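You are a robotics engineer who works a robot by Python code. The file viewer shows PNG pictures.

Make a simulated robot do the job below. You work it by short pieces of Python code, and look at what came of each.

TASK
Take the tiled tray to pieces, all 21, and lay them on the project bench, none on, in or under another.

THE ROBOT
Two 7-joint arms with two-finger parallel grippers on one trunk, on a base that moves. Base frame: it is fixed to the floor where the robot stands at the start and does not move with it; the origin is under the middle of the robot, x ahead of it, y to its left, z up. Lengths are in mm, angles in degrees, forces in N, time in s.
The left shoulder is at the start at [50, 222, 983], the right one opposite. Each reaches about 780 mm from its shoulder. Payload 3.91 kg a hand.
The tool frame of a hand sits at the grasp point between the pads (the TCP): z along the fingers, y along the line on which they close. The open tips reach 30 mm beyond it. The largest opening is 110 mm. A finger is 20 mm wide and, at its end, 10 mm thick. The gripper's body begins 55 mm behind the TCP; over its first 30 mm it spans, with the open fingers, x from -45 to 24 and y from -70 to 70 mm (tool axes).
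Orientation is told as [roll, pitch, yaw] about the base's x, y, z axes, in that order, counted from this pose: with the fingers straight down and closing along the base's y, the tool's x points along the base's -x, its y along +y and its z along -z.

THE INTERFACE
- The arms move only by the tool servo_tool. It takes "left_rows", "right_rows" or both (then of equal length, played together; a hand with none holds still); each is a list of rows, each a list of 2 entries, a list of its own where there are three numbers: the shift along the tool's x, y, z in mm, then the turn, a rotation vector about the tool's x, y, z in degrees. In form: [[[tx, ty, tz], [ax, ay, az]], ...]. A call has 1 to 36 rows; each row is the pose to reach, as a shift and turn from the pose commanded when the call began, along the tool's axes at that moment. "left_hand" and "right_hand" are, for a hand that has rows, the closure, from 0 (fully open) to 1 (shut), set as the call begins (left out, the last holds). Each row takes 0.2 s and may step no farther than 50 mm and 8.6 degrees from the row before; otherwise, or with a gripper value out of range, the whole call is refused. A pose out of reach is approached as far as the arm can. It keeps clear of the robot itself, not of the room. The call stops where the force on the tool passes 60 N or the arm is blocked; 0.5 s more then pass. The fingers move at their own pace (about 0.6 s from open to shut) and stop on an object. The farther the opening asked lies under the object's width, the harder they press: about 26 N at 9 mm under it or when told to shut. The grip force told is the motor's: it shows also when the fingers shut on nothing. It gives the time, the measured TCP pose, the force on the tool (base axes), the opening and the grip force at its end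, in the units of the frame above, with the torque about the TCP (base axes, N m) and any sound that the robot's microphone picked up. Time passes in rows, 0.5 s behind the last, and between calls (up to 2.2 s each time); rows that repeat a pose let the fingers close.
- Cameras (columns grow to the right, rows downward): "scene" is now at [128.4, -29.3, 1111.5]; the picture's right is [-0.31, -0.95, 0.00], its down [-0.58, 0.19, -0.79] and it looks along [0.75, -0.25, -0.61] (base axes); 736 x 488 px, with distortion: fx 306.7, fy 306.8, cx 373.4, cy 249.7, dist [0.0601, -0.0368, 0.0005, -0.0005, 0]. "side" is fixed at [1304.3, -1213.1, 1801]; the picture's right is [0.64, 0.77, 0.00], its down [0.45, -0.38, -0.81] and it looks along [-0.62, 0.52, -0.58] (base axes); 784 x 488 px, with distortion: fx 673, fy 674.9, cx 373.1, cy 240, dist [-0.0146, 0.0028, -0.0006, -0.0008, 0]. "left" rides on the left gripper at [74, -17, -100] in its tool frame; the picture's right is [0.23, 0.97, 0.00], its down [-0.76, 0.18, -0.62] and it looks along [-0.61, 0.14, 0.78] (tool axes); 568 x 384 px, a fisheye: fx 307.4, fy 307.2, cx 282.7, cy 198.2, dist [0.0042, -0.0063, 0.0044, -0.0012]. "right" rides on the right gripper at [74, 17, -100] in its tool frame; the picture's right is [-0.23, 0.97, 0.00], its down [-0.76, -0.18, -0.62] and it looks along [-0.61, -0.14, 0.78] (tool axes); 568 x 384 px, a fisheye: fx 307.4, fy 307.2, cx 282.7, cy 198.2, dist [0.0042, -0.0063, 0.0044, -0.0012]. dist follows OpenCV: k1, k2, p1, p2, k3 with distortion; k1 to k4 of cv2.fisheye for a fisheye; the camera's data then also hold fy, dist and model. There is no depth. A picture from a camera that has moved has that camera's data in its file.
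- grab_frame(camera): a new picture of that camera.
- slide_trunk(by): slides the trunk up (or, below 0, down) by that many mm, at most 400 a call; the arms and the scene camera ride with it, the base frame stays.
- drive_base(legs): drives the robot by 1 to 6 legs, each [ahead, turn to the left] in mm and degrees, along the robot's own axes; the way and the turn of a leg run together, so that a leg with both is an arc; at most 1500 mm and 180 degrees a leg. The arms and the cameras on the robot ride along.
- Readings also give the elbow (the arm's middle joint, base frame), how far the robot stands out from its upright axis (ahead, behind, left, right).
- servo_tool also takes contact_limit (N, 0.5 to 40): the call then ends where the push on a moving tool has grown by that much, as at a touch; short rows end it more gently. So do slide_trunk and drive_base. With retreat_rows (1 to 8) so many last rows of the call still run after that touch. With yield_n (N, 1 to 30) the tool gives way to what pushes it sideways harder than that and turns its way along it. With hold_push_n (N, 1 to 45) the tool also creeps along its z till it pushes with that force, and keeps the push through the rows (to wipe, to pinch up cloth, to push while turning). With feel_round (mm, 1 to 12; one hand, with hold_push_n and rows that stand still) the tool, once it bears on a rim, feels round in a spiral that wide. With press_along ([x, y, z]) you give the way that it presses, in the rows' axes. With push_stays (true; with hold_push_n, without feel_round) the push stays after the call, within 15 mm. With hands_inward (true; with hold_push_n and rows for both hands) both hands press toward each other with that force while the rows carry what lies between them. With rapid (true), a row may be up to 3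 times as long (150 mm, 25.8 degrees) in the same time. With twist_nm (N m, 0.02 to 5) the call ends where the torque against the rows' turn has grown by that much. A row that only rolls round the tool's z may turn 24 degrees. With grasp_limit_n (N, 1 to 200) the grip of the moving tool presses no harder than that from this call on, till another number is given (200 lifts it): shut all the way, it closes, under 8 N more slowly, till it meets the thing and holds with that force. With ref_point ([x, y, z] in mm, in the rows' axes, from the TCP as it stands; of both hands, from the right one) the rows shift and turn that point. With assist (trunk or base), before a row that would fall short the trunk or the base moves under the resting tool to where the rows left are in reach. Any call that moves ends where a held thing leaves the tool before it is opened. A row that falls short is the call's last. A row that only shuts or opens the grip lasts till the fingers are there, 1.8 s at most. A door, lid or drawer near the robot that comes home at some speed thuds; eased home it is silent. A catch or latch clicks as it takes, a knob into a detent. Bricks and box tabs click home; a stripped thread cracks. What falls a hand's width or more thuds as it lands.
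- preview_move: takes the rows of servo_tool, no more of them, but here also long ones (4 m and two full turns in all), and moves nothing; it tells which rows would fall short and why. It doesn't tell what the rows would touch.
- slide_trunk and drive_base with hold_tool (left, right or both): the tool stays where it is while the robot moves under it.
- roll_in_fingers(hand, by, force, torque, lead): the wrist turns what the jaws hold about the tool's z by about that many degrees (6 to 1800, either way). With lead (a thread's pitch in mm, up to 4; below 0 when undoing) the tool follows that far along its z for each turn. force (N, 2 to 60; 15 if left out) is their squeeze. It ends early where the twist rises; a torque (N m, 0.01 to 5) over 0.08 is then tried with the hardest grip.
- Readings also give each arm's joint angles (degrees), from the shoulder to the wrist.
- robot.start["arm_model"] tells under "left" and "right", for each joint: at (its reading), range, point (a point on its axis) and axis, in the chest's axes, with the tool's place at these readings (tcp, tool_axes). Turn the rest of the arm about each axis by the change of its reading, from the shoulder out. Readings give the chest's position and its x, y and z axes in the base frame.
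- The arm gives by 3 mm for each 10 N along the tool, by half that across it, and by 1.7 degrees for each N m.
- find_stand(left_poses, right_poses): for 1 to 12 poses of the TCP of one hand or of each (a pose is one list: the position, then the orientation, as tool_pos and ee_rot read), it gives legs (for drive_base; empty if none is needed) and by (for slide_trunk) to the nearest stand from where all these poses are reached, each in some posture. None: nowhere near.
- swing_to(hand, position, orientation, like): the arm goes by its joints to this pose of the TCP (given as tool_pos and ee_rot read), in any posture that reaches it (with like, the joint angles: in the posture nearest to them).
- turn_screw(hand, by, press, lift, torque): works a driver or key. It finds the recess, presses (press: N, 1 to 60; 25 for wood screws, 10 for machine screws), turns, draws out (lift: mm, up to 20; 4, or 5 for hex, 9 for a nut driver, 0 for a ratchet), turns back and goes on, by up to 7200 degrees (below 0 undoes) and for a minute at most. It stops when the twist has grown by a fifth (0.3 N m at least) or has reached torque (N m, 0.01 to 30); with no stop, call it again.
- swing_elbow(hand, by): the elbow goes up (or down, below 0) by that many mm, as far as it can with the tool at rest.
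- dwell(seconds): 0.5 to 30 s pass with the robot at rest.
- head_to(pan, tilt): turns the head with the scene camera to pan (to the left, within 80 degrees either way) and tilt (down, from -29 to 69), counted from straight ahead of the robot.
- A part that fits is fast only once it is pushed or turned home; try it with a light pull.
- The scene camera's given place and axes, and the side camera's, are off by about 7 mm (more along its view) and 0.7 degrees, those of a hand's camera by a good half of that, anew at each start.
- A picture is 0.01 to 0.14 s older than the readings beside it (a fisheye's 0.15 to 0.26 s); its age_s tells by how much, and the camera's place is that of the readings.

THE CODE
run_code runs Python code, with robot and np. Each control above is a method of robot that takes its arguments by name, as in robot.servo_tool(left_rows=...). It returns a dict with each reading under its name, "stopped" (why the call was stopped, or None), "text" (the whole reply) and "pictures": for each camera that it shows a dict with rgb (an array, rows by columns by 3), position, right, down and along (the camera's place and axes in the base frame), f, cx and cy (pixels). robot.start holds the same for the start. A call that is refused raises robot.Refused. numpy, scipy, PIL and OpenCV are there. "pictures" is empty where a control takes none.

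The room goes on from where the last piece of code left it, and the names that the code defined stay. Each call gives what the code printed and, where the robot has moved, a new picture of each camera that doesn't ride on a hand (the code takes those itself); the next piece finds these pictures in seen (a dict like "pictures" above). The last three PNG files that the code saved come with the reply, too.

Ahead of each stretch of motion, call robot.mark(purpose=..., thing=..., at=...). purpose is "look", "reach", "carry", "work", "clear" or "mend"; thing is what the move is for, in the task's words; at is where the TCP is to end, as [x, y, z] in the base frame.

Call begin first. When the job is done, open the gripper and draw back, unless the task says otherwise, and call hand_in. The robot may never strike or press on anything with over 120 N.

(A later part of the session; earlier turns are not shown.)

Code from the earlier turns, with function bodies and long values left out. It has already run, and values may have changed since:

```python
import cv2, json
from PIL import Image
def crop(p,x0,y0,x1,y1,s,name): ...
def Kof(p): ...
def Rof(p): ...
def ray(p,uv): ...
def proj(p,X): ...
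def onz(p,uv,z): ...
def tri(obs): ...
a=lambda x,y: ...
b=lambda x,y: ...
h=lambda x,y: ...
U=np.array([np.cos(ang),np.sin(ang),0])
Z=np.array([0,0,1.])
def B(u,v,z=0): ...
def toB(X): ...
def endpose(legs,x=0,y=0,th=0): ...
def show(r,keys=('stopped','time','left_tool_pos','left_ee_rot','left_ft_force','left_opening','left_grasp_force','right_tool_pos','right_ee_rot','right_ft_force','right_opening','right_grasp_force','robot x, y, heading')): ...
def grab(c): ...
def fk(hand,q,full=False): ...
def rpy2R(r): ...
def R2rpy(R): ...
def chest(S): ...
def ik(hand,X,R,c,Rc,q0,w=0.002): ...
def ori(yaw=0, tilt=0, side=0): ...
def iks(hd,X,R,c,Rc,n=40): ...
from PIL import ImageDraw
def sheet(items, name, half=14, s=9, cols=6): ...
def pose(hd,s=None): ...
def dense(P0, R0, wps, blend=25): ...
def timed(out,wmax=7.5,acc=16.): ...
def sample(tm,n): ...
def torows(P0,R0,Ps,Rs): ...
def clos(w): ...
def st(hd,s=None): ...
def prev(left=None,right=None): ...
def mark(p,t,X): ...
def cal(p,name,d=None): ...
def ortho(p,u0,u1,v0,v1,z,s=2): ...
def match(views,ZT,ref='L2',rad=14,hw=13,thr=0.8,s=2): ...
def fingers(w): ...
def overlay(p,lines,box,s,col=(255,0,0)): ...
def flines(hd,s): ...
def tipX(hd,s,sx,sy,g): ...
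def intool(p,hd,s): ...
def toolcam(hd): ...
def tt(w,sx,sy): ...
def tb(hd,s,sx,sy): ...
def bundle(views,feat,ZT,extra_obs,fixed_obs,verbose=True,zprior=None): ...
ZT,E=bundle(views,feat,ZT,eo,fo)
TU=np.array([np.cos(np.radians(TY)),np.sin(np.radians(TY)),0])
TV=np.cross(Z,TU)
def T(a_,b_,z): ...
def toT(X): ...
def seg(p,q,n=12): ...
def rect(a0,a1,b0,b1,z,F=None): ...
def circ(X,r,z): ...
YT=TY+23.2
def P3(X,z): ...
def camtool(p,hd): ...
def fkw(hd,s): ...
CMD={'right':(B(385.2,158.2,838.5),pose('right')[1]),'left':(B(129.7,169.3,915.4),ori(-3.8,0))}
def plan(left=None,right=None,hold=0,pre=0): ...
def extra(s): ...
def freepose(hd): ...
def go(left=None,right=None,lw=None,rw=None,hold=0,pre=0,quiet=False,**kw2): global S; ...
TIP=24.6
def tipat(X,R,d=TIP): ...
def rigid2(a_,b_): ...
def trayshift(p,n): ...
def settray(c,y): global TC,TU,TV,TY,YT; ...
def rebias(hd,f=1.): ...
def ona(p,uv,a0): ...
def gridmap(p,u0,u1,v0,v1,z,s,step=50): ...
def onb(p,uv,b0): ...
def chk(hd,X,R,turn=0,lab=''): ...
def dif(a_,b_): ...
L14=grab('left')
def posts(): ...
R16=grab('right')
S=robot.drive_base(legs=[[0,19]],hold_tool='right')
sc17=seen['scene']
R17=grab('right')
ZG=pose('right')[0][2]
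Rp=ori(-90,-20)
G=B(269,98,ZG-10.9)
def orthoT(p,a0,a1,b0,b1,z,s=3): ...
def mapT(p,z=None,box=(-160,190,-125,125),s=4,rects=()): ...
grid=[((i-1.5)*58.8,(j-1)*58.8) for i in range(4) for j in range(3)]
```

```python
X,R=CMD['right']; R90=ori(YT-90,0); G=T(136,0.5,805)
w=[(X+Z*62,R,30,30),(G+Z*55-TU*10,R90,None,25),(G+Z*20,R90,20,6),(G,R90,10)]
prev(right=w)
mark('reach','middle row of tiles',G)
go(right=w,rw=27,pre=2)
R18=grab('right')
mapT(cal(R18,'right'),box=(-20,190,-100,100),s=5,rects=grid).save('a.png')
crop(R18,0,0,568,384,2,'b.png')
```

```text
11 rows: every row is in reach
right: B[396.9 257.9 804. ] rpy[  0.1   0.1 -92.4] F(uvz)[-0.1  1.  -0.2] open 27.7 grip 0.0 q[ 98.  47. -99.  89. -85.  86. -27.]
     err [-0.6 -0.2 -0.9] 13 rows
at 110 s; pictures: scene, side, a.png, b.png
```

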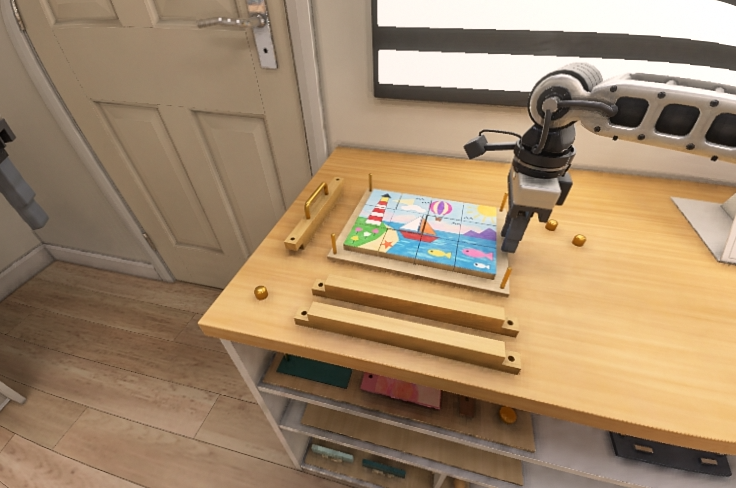

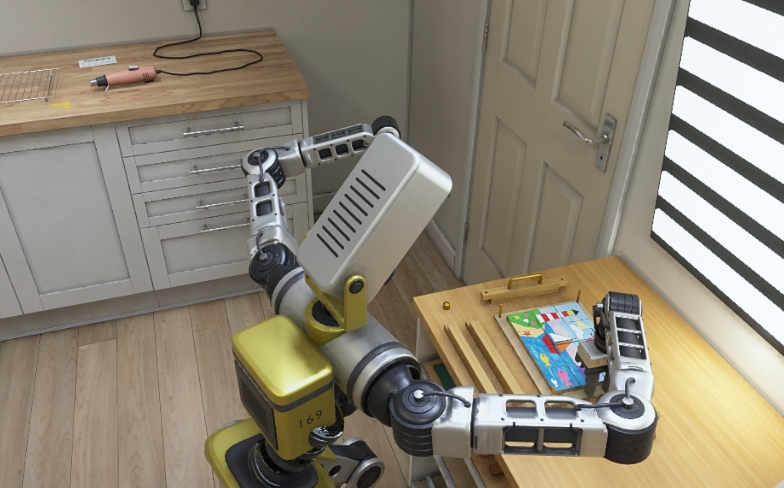

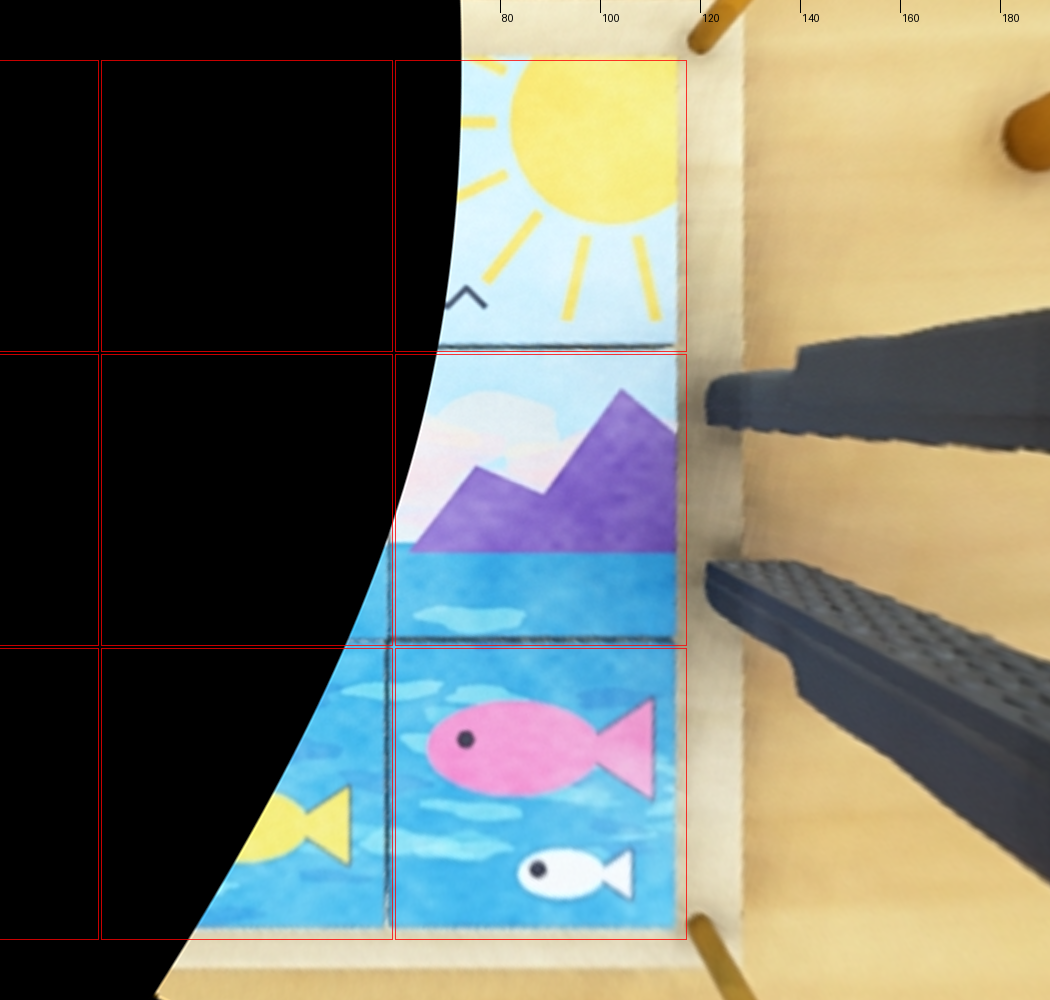

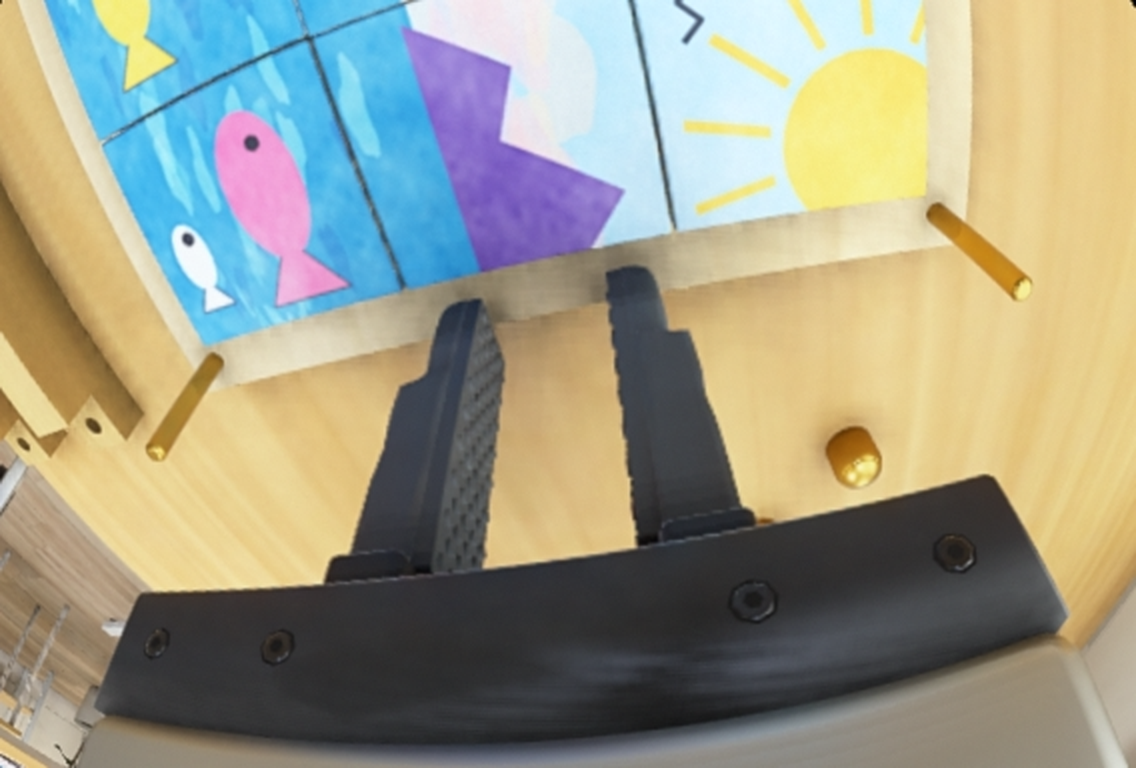

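```python
G=T(96.8,1.5,805.8)
mark('work','middle row of tiles',G)
go(right=[(G,R90,4.5)],contact_limit=8)
print(toT(pose('right')[0]))
R19=grab('right'); sc19=grab('scene')
mapT(cal(sc19,'scene')).save('a.png')
mapT(cal(R19,'right'),box=(-20,190,-100,100),s=5).save('b.png')
```

```text
right: B[357.  260.6 807. ] rpy[  0.1   0.1 -92.4] F(uvz)[0.8 0.2 0. ] open 27.7 grip 0.0 q[ 97.  40. -98.  84. -84.  87. -25.]
     err [-1.5  0.1  1.2] 9 rows
[ 95.4   1.5 807. ]
at 113 s; pictures: scene, side, a.png, b.png
```

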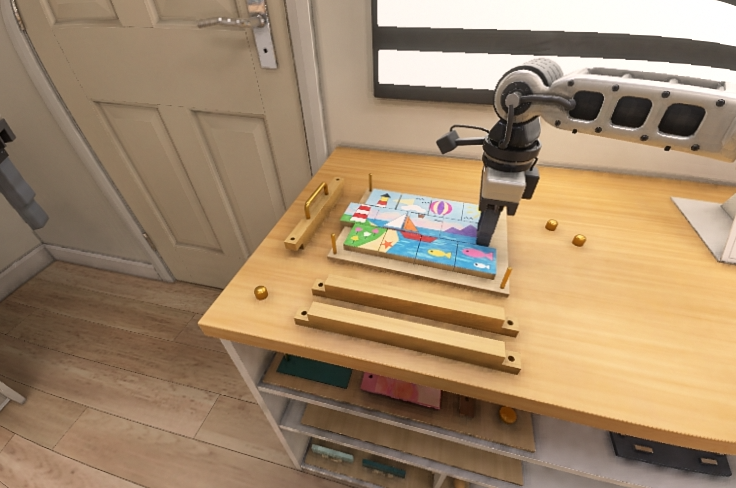

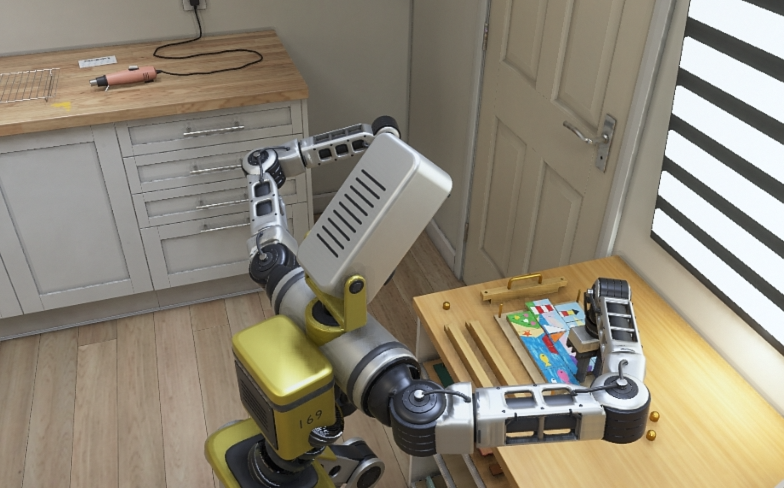

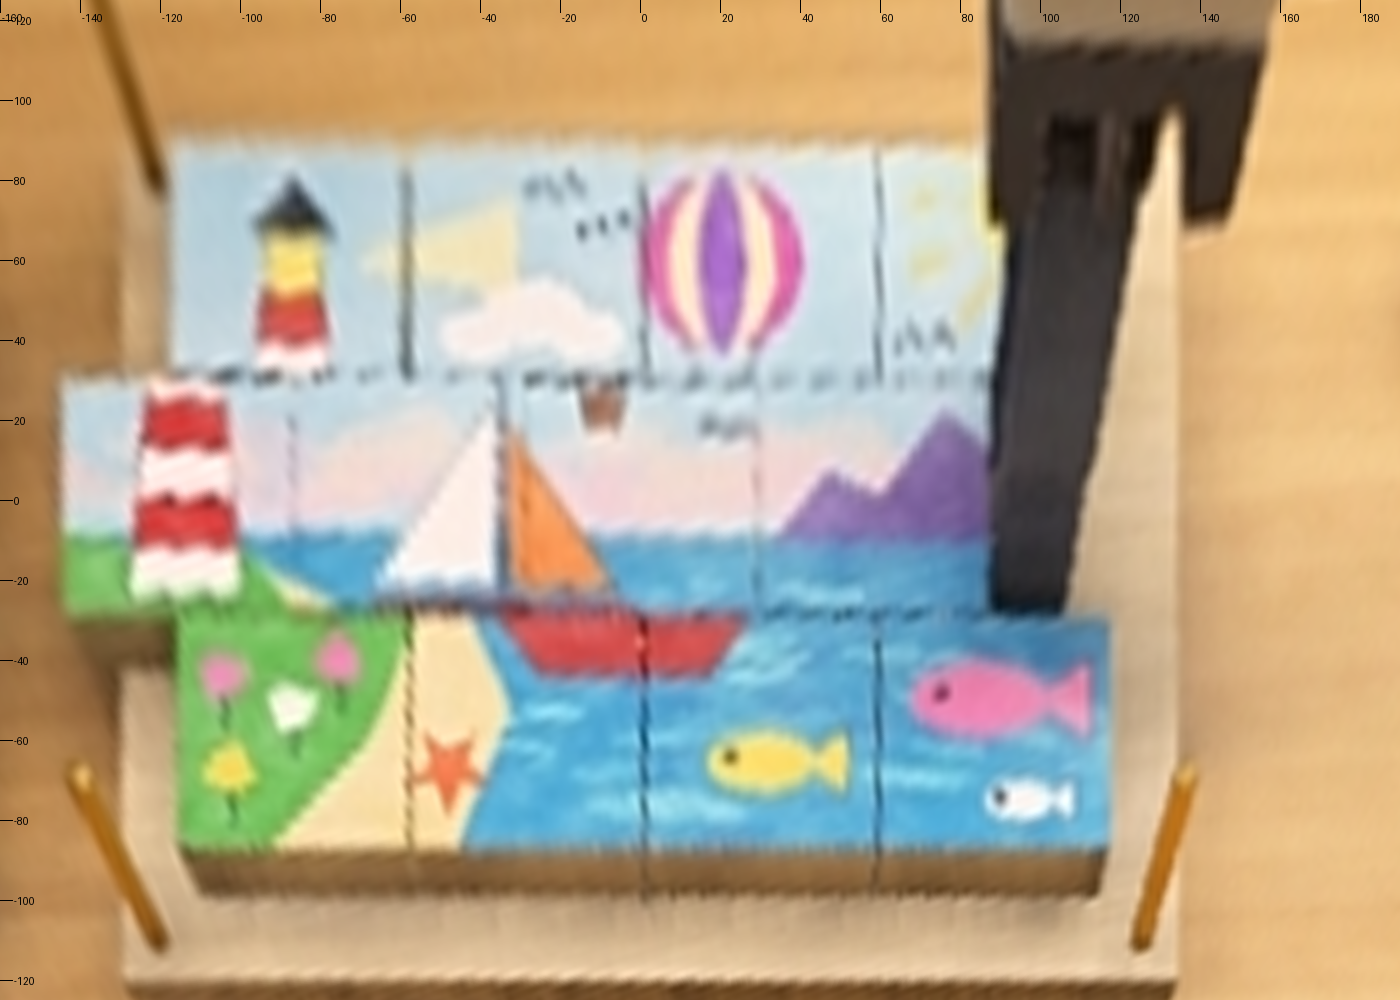

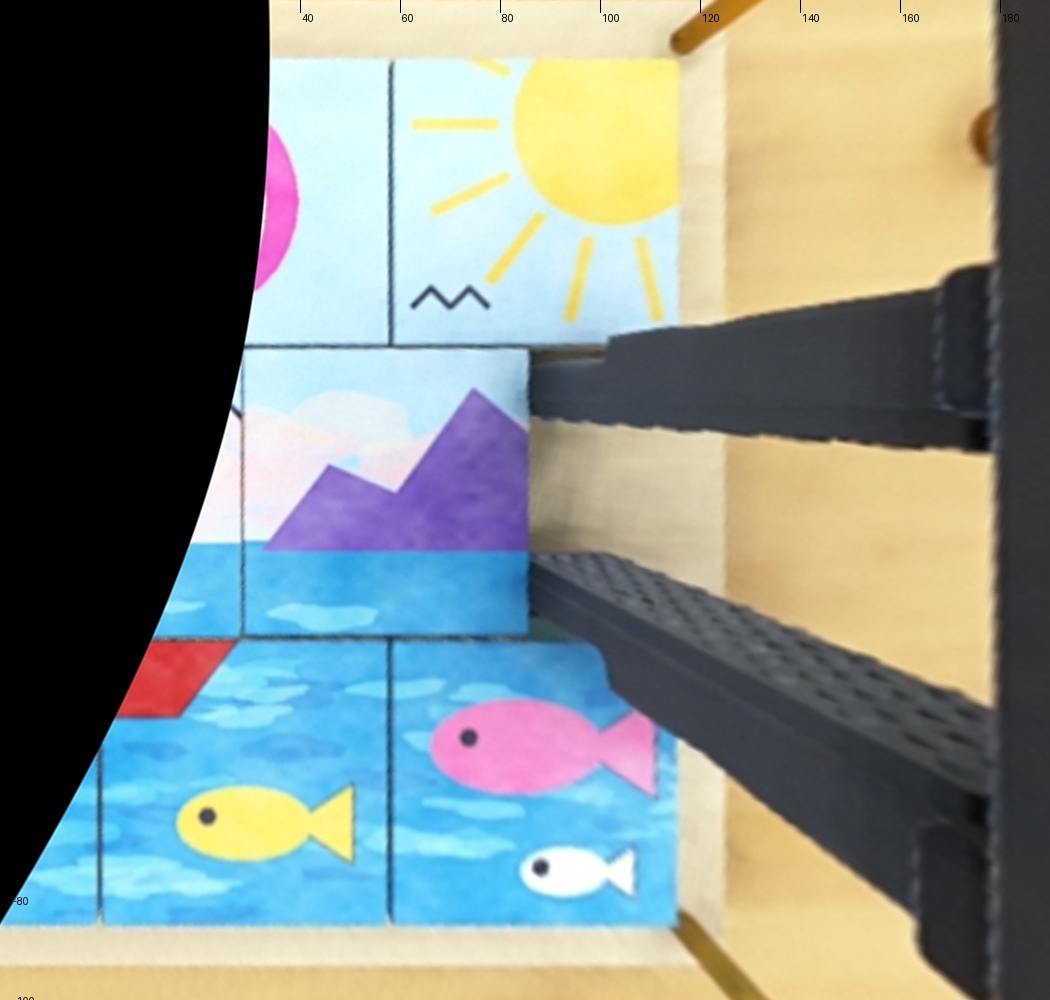

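```python
ZP=802.4; ZTR=856
BN,BM,BF=-56.7,1.6,59.8
G=T(101.5,BN,ZP)
mark('reach','tile of the tiled tray',G)
go(right=[(T(100,1.5,822),R90,20,6),(T(101,-6,836),R90)])
go(right=[(T(101.5,BN+3,838),R90,None,12),(G+Z*18,R90,20,5),(G,R90,9)],rw=69)
print(toT(pose('right')[0]))
R20=grab('right'); crop(R20,0,0,568,384,2,'a.png')
mapT(cal(R20,'right'),box=(-20,190,-120,100),s=4).save('b.png')
```

```text
right: B[362.5 252.  837.2] rpy[  0.1   0.1 -92.4] F(uvz)[-0.7 -1.1  0.3] open 27.7 grip 0.1 q[102.  41. -99.  87. -81.  89. -24.]
     err [ 0.4 -0.7  1.1] 3 rows
right: B[360.2 203.2 803.4] rpy[  0.1   0.  -92.4] F(uvz)[-0.2  1.1  1.2] open 69.0 grip 0.0 q[  99.   45. -100.  100.  -84.   85.  -14.]
     err [-0.5  0.9  0.6] 5 rows
[100.9 -55.7 803.4]
at 115 s; pictures: scene, side, a.png, b.png
```

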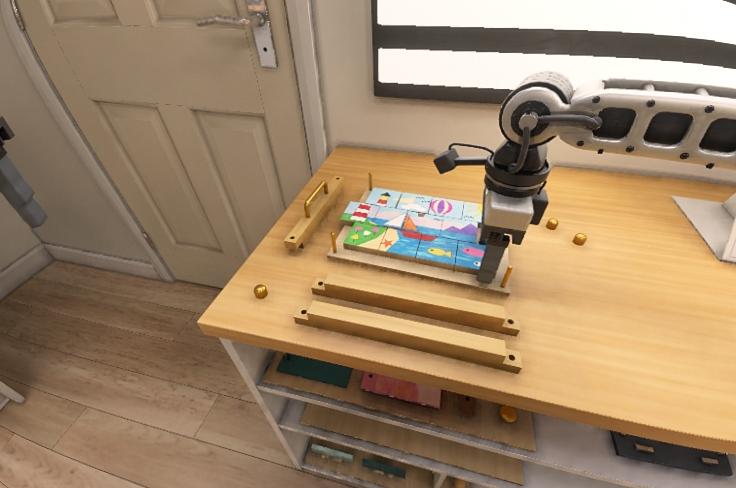

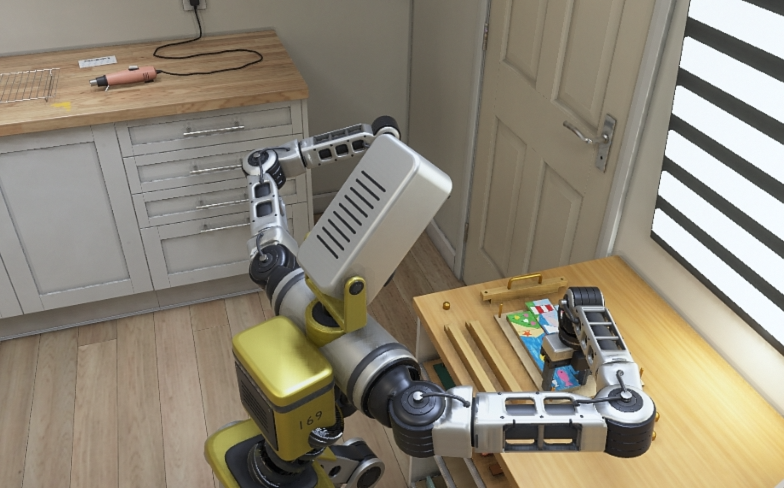

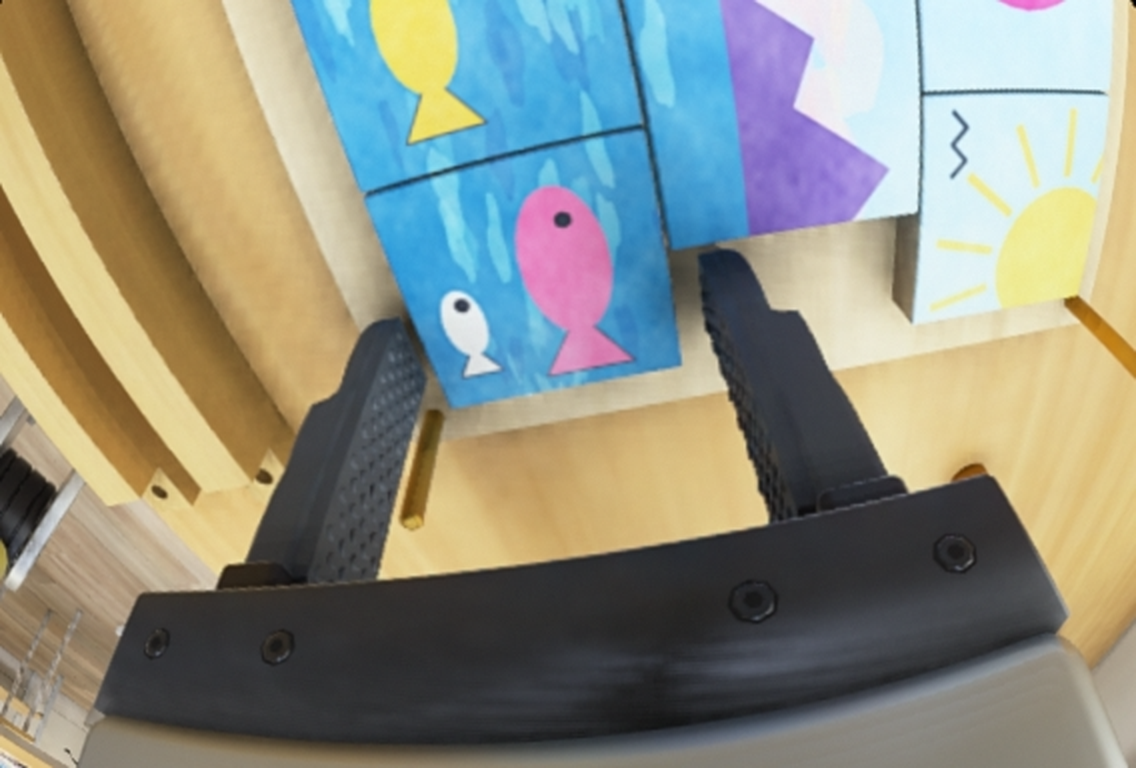

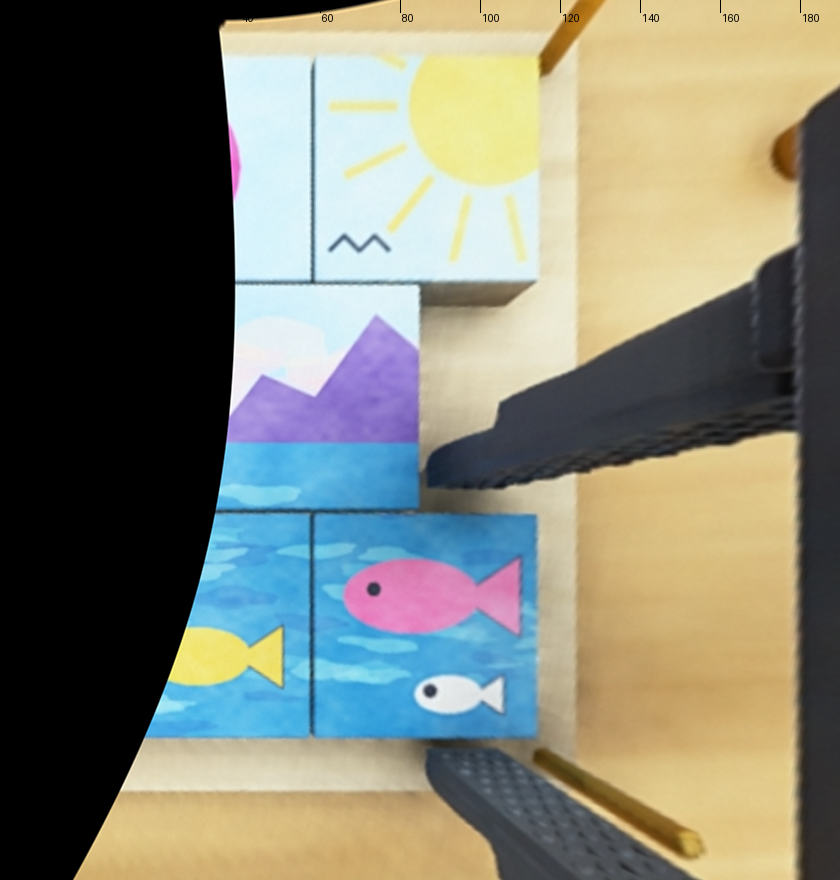

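```python
X,R=CMD['right']; X=X-Z*0.8-TV*0.8
mark('carry','tile of the tiled tray',B(720,68,792))
go(right=[(X,R)],rw=49)
ZG=pose('right')[0][2]
assert 54<S['right_opening']<60
go(right=[(X+Z*10+TU*1,R,10,3),(X+Z*54+TU*2,R,30)])
print(S['right_wrist_torque'])
crop(grab('right'),0,0,568,384,2,'a.png'); crop(grab('scene'),400,150,600,310,6,'b.png')
```

```text
right: B[360.7 201.  803.3] rpy[  0.1   0.  -92.4] F(uvz)[ 0.4 -0.2  0.2] open 56.9 grip 23.5 q[  99.   45. -100.  101.  -84.   85.  -14.]
     err [-0.  -0.3  1.6] 1 rows
right: B[361.8 201.7 855.3] rpy[  0.1   0.  -92.4] F(uvz)[0.6 0.3 0. ] open 56.9 grip 23.1 q[104.  45. -96.  99. -80.  92. -15.]
     err [-1.   0.4 -0.3] 4 rows
[0.0, 0.02, -0.01]
at 117 s; pictures: scene, side, a.png, b.png
```

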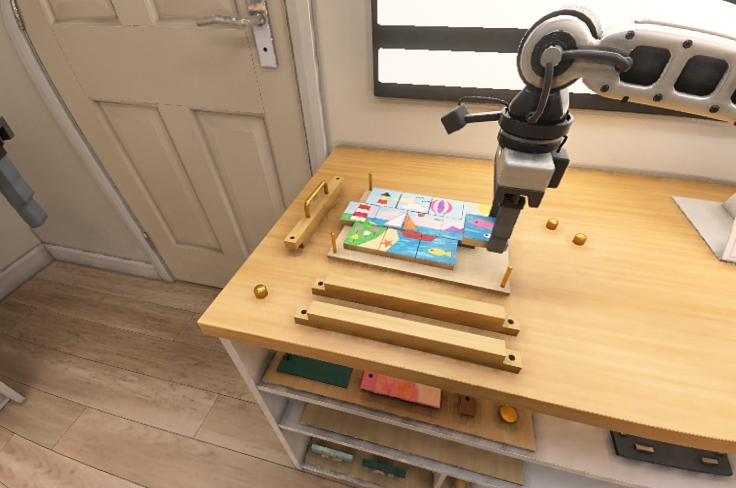

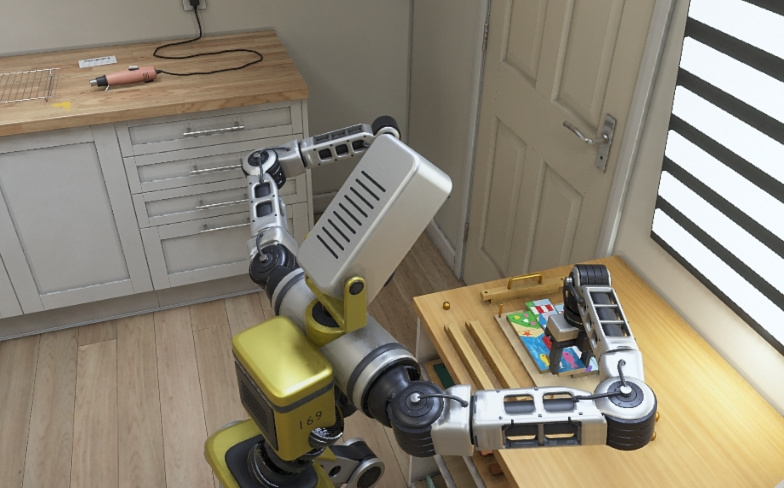

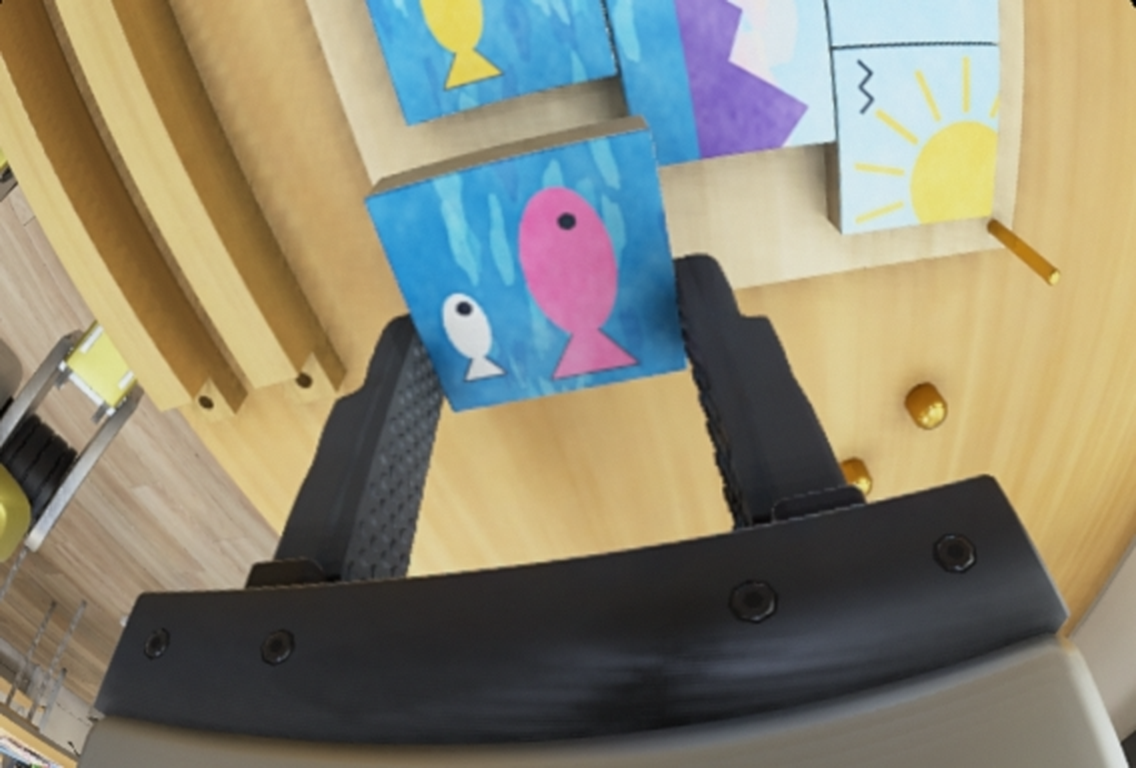

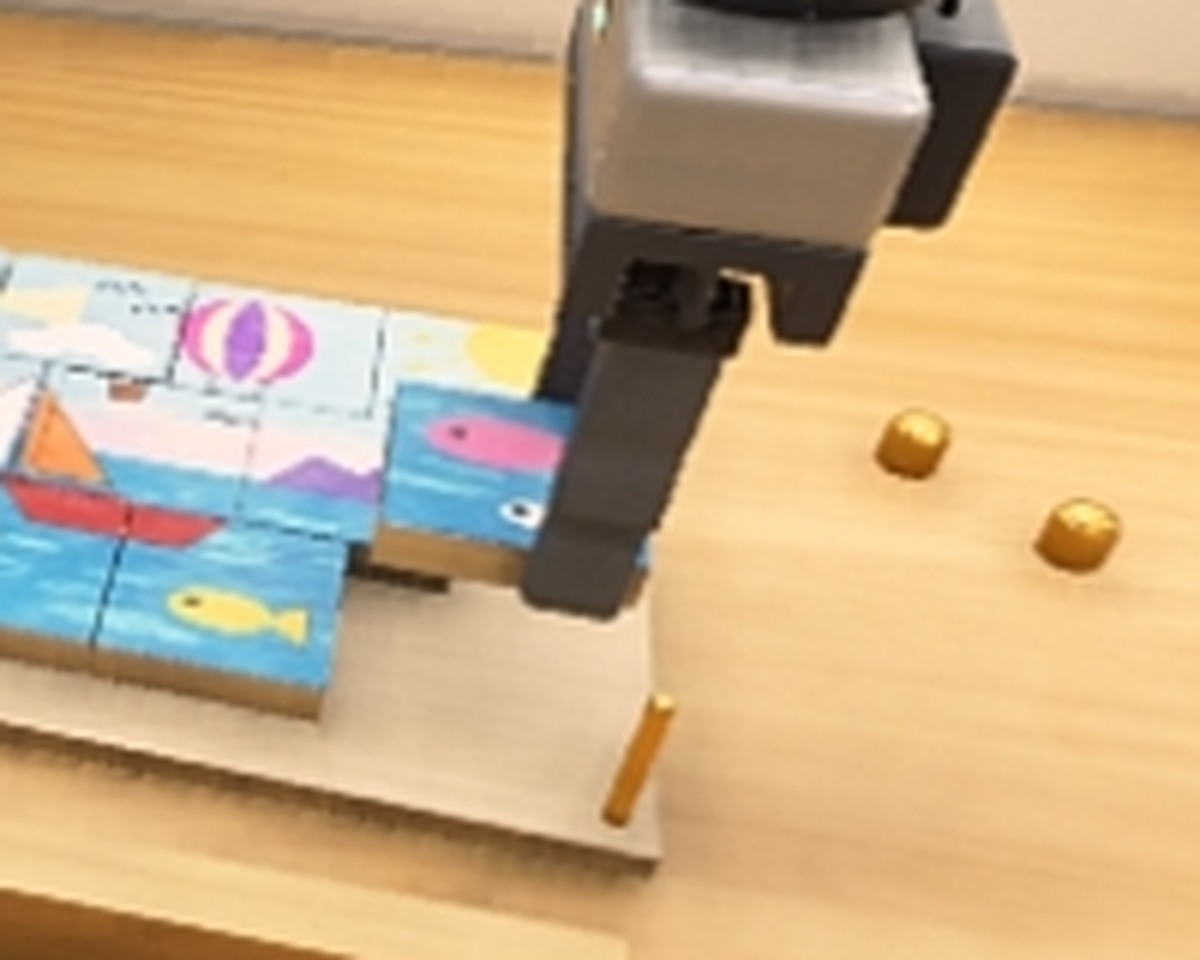

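```python
RP=ori(-90)
def place(u,v,dz,R=None,lift=True):
    # dz: TCP height at the grasp
    X,R0=CMD['right']; R=RP if R is None else R
    G=B(u,v,dz-10.9); w=[]
    if lift: w+=[(X+Z*10+TU*1,R0,12,3),(P3(X+TU*2,ZTR+6),R0,34,22)]
    w+=[(G+Z*52-U*12,R,None,30),(G+Z*14,R,22,6),(G,R,8)]
    mark('carry','tile of the tiled tray',G)
    go(right=w)
    ok=(not S['stopped']) and 54<S['right_opening']<60 and abs(pose('right')[0][2]-G[2])<3
    assert ok
prev(right=[(B(710,70,845),RP),(B(720,70,792),RP)])
place(720,70,ZG,lift=False)
print(S['right_elbow'],toB(S['right_elbow']))
crop(grab('right'),0,0,568,384,2,'a.png')
```

```text
12 rows: every row is in reach
right: B[719.5  71.2 793.2] rpy[ -0.1  -0.1 -89.9] F(uvz)[-0.9 -0.   0.2] open 56.9 grip 23.0 q[ 93. 118. -90. 122. -90.  93. -67.]
     err [-0.3  1.2  0.7] 13 rows
[1096.5, -858.2, 970.6] [ 811.1 -199.3  970.6]
at 120 s; pictures: scene, side, a.png
```

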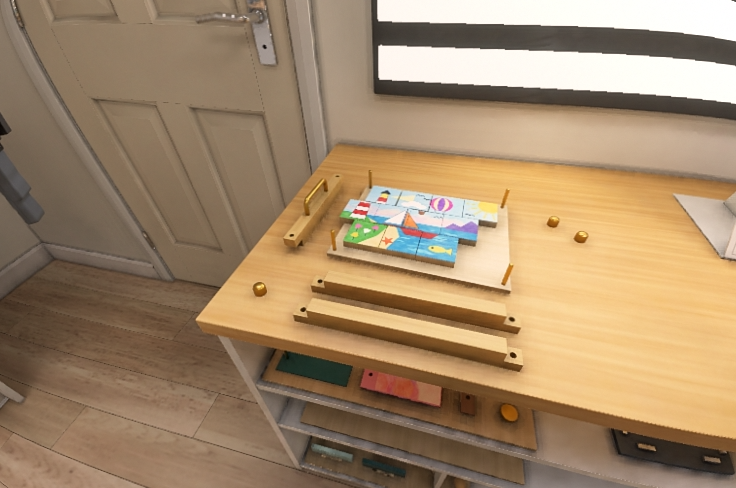

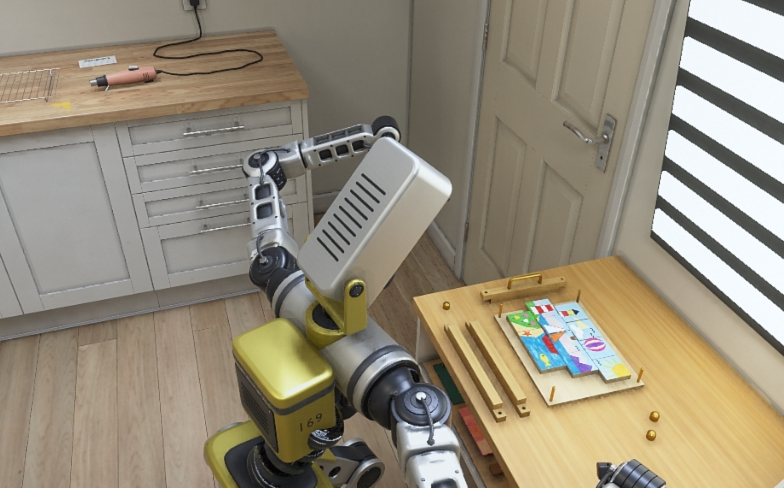

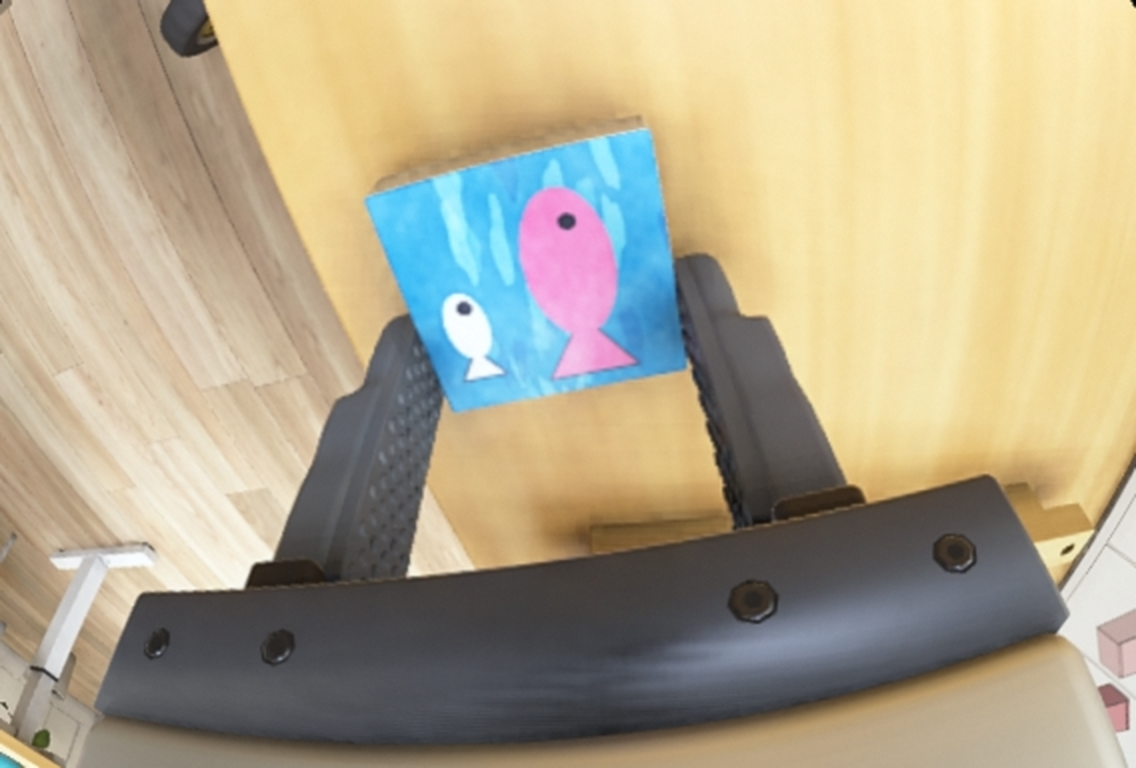

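```python
def fetch(a_,b_,tilt=0,zadd=0,pic=None):
    X,R0=CMD['right']; R=ori(YT-90,-tilt)
    t=np.radians(tilt); G=tipat(T(a_,b_,ZP-TIP+9.6*np.sin(t)+zadd),R)
    w=[(X+Z*14,R0,14,4),(X+Z*62-U*6,R0,36,30),(G+Z*52+TU*14,R,None,26),(G+Z*20,R,22,6),(G,R,9)]
    mark('reach','tile of the tiled tray',G)
    go(right=w,rw=69,pre=2,quiet=True)
    e=toT(pose('right')[0])-toT(G); F=np.array(S['right_ft_force'])
    print('fetch',a_,b_,'err',e,'F',F)
    assert not S['stopped'] and abs(e[0])<4 and abs(e[1])<4 and -3<e[2]<3 and np.linalg.norm(F)<5
    return e
def grip(e):
    X,R=CMD['right']
    go(right=[(X-TV*e[1]*0.5,R)],rw=49,quiet=True)
    print('  grip',S['right_opening'],S['right_grasp_force'],S['right_ft_force'])
    assert 54<S['right_opening']<60 and S['right_grasp_force']>10
    return pose('right')[0][2]
e=fetch(101.5,BF); Ra=grab('right'); zg=grip(e); place(720,234,zg-0.4)
e=fetch(73,BM); Rb=grab('right'); zg=grip(e); place(721,152,zg-0.4)
Rc_=grab('right')
Image.fromarray(np.hstack([Ra['rgb'],Rb['rgb'],Rc_['rgb']])).save('a.png')
```

```text
fetch 101.5 59.8 err [-3.8 -0.4  2.2] F [-0.5 -0.1  0.3]
  grip 57.1 23.7 [-1.2, -0.2, 2.0]
right: B[718.2 234.  794.7] rpy[  0.    0.  -90.3] F(uvz)[-0.2 -0.2  0.7] open 57.1 grip 23.0 q[ 83.  87. -82.  86. -90.  92. -72.]
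     err [-1.8  0.1  1.3] 15 rows
fetch 73 1.6 err [-1.7 -0.2 -0.8] F [ 0.4  1.  -1.1]
  grip 56.9 23.0 [0.1, 1.0, 0.2]
right: B[720.1 152.  793. ] rpy[  0.1  -0.2 -90.2] F(uvz)[-0.4  0.1  1. ] open 56.9 grip 23.4 q[ 83. 103. -83. 106. -88.  90. -68.]
     err [-0.9 -0.1  1. ] 15 rows
at 137 s; pictures: scene, side, a.png
```

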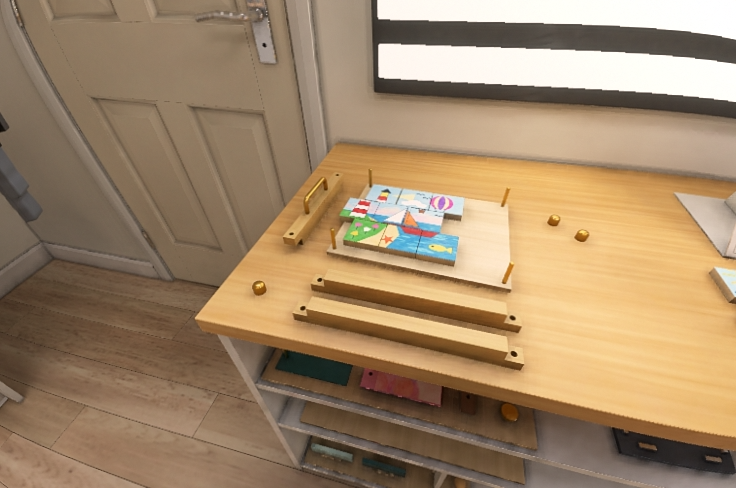

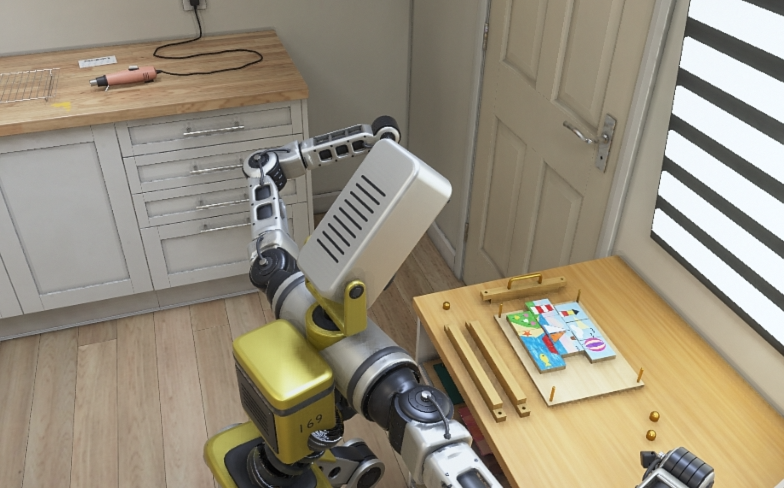

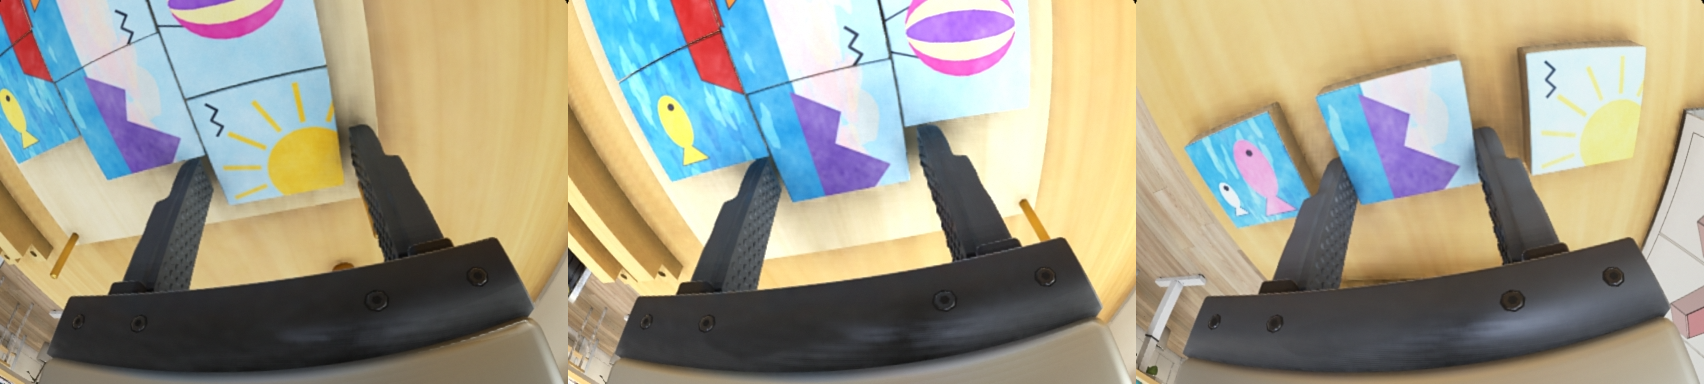

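```python
pics=[]
for a_,b_,u,v in ((46,BN,649,70),(46,BF,649,234),(17,BM,649,152)):
    e=fetch(a_,b_); pics.append(grab('right')['rgb']); zg=grip(e); place(u,v,zg-0.8)
pics.append(grab('right')['rgb'])
Image.fromarray(np.vstack([np.hstack(pics[:2]),np.hstack(pics[2:])])).save('a.png')
mapT(cal(grab('scene'),'scene'),s=3,rects=[(-29.2,BN),(-29.2,BF),(-57.7,BM),(-87.6,BN),(-87.6,BF),(-115.7,BM)]).save('b.png')
```

```text
fetch 46 -56.7 err [-0.7  0.5  0.6] F [0.4 0.5 0.3]
  grip 57.2 23.5 [-1.0, -0.1, -0.5]
right: B[650.   70.3 795.6] rpy[ -0.1   0.  -90.4] F(uvz)[-1.   0.  -0.7] open 57.2 grip 23.2 q[ 86. 112. -84. 131. -87.  91. -51.]
     err [1.1 0.3 2. ] 15 rows
fetch 46 59.8 err [-0.6 -1.1  0.5] F [0.3 0.4 0.4]
  grip 57.0 21.3 [-0.4, 0.6, 0.4]
right: B[649.9 231.6 792.7] rpy[  0.2  -0.1 -90.1] F(uvz)[-0.5  1.6  3.4] open 57.0 grip 21.3 q[ 83.  83. -80.  94. -91.  93. -60.]
     err [ 1.  -2.7  1. ] 14 rows
fetch 17 1.6 err [-1.4 -0.1  0.2] F [-0.5  0.2 -0.1]
  grip 56.9 22.8 [1.1, 0.4, -0.1]
right: B[648.3 152.  791.6] rpy[  0.   -0.2 -90. ] F(uvz)[-0.6 -0.9  0.7] open 56.9 grip 22.7 q[ 81.  97. -80. 114. -89.  91. -54.]
     err [-0.7  0.1  0.8] 15 rows
at 161 s; pictures: scene, side, a.png, b.png
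```

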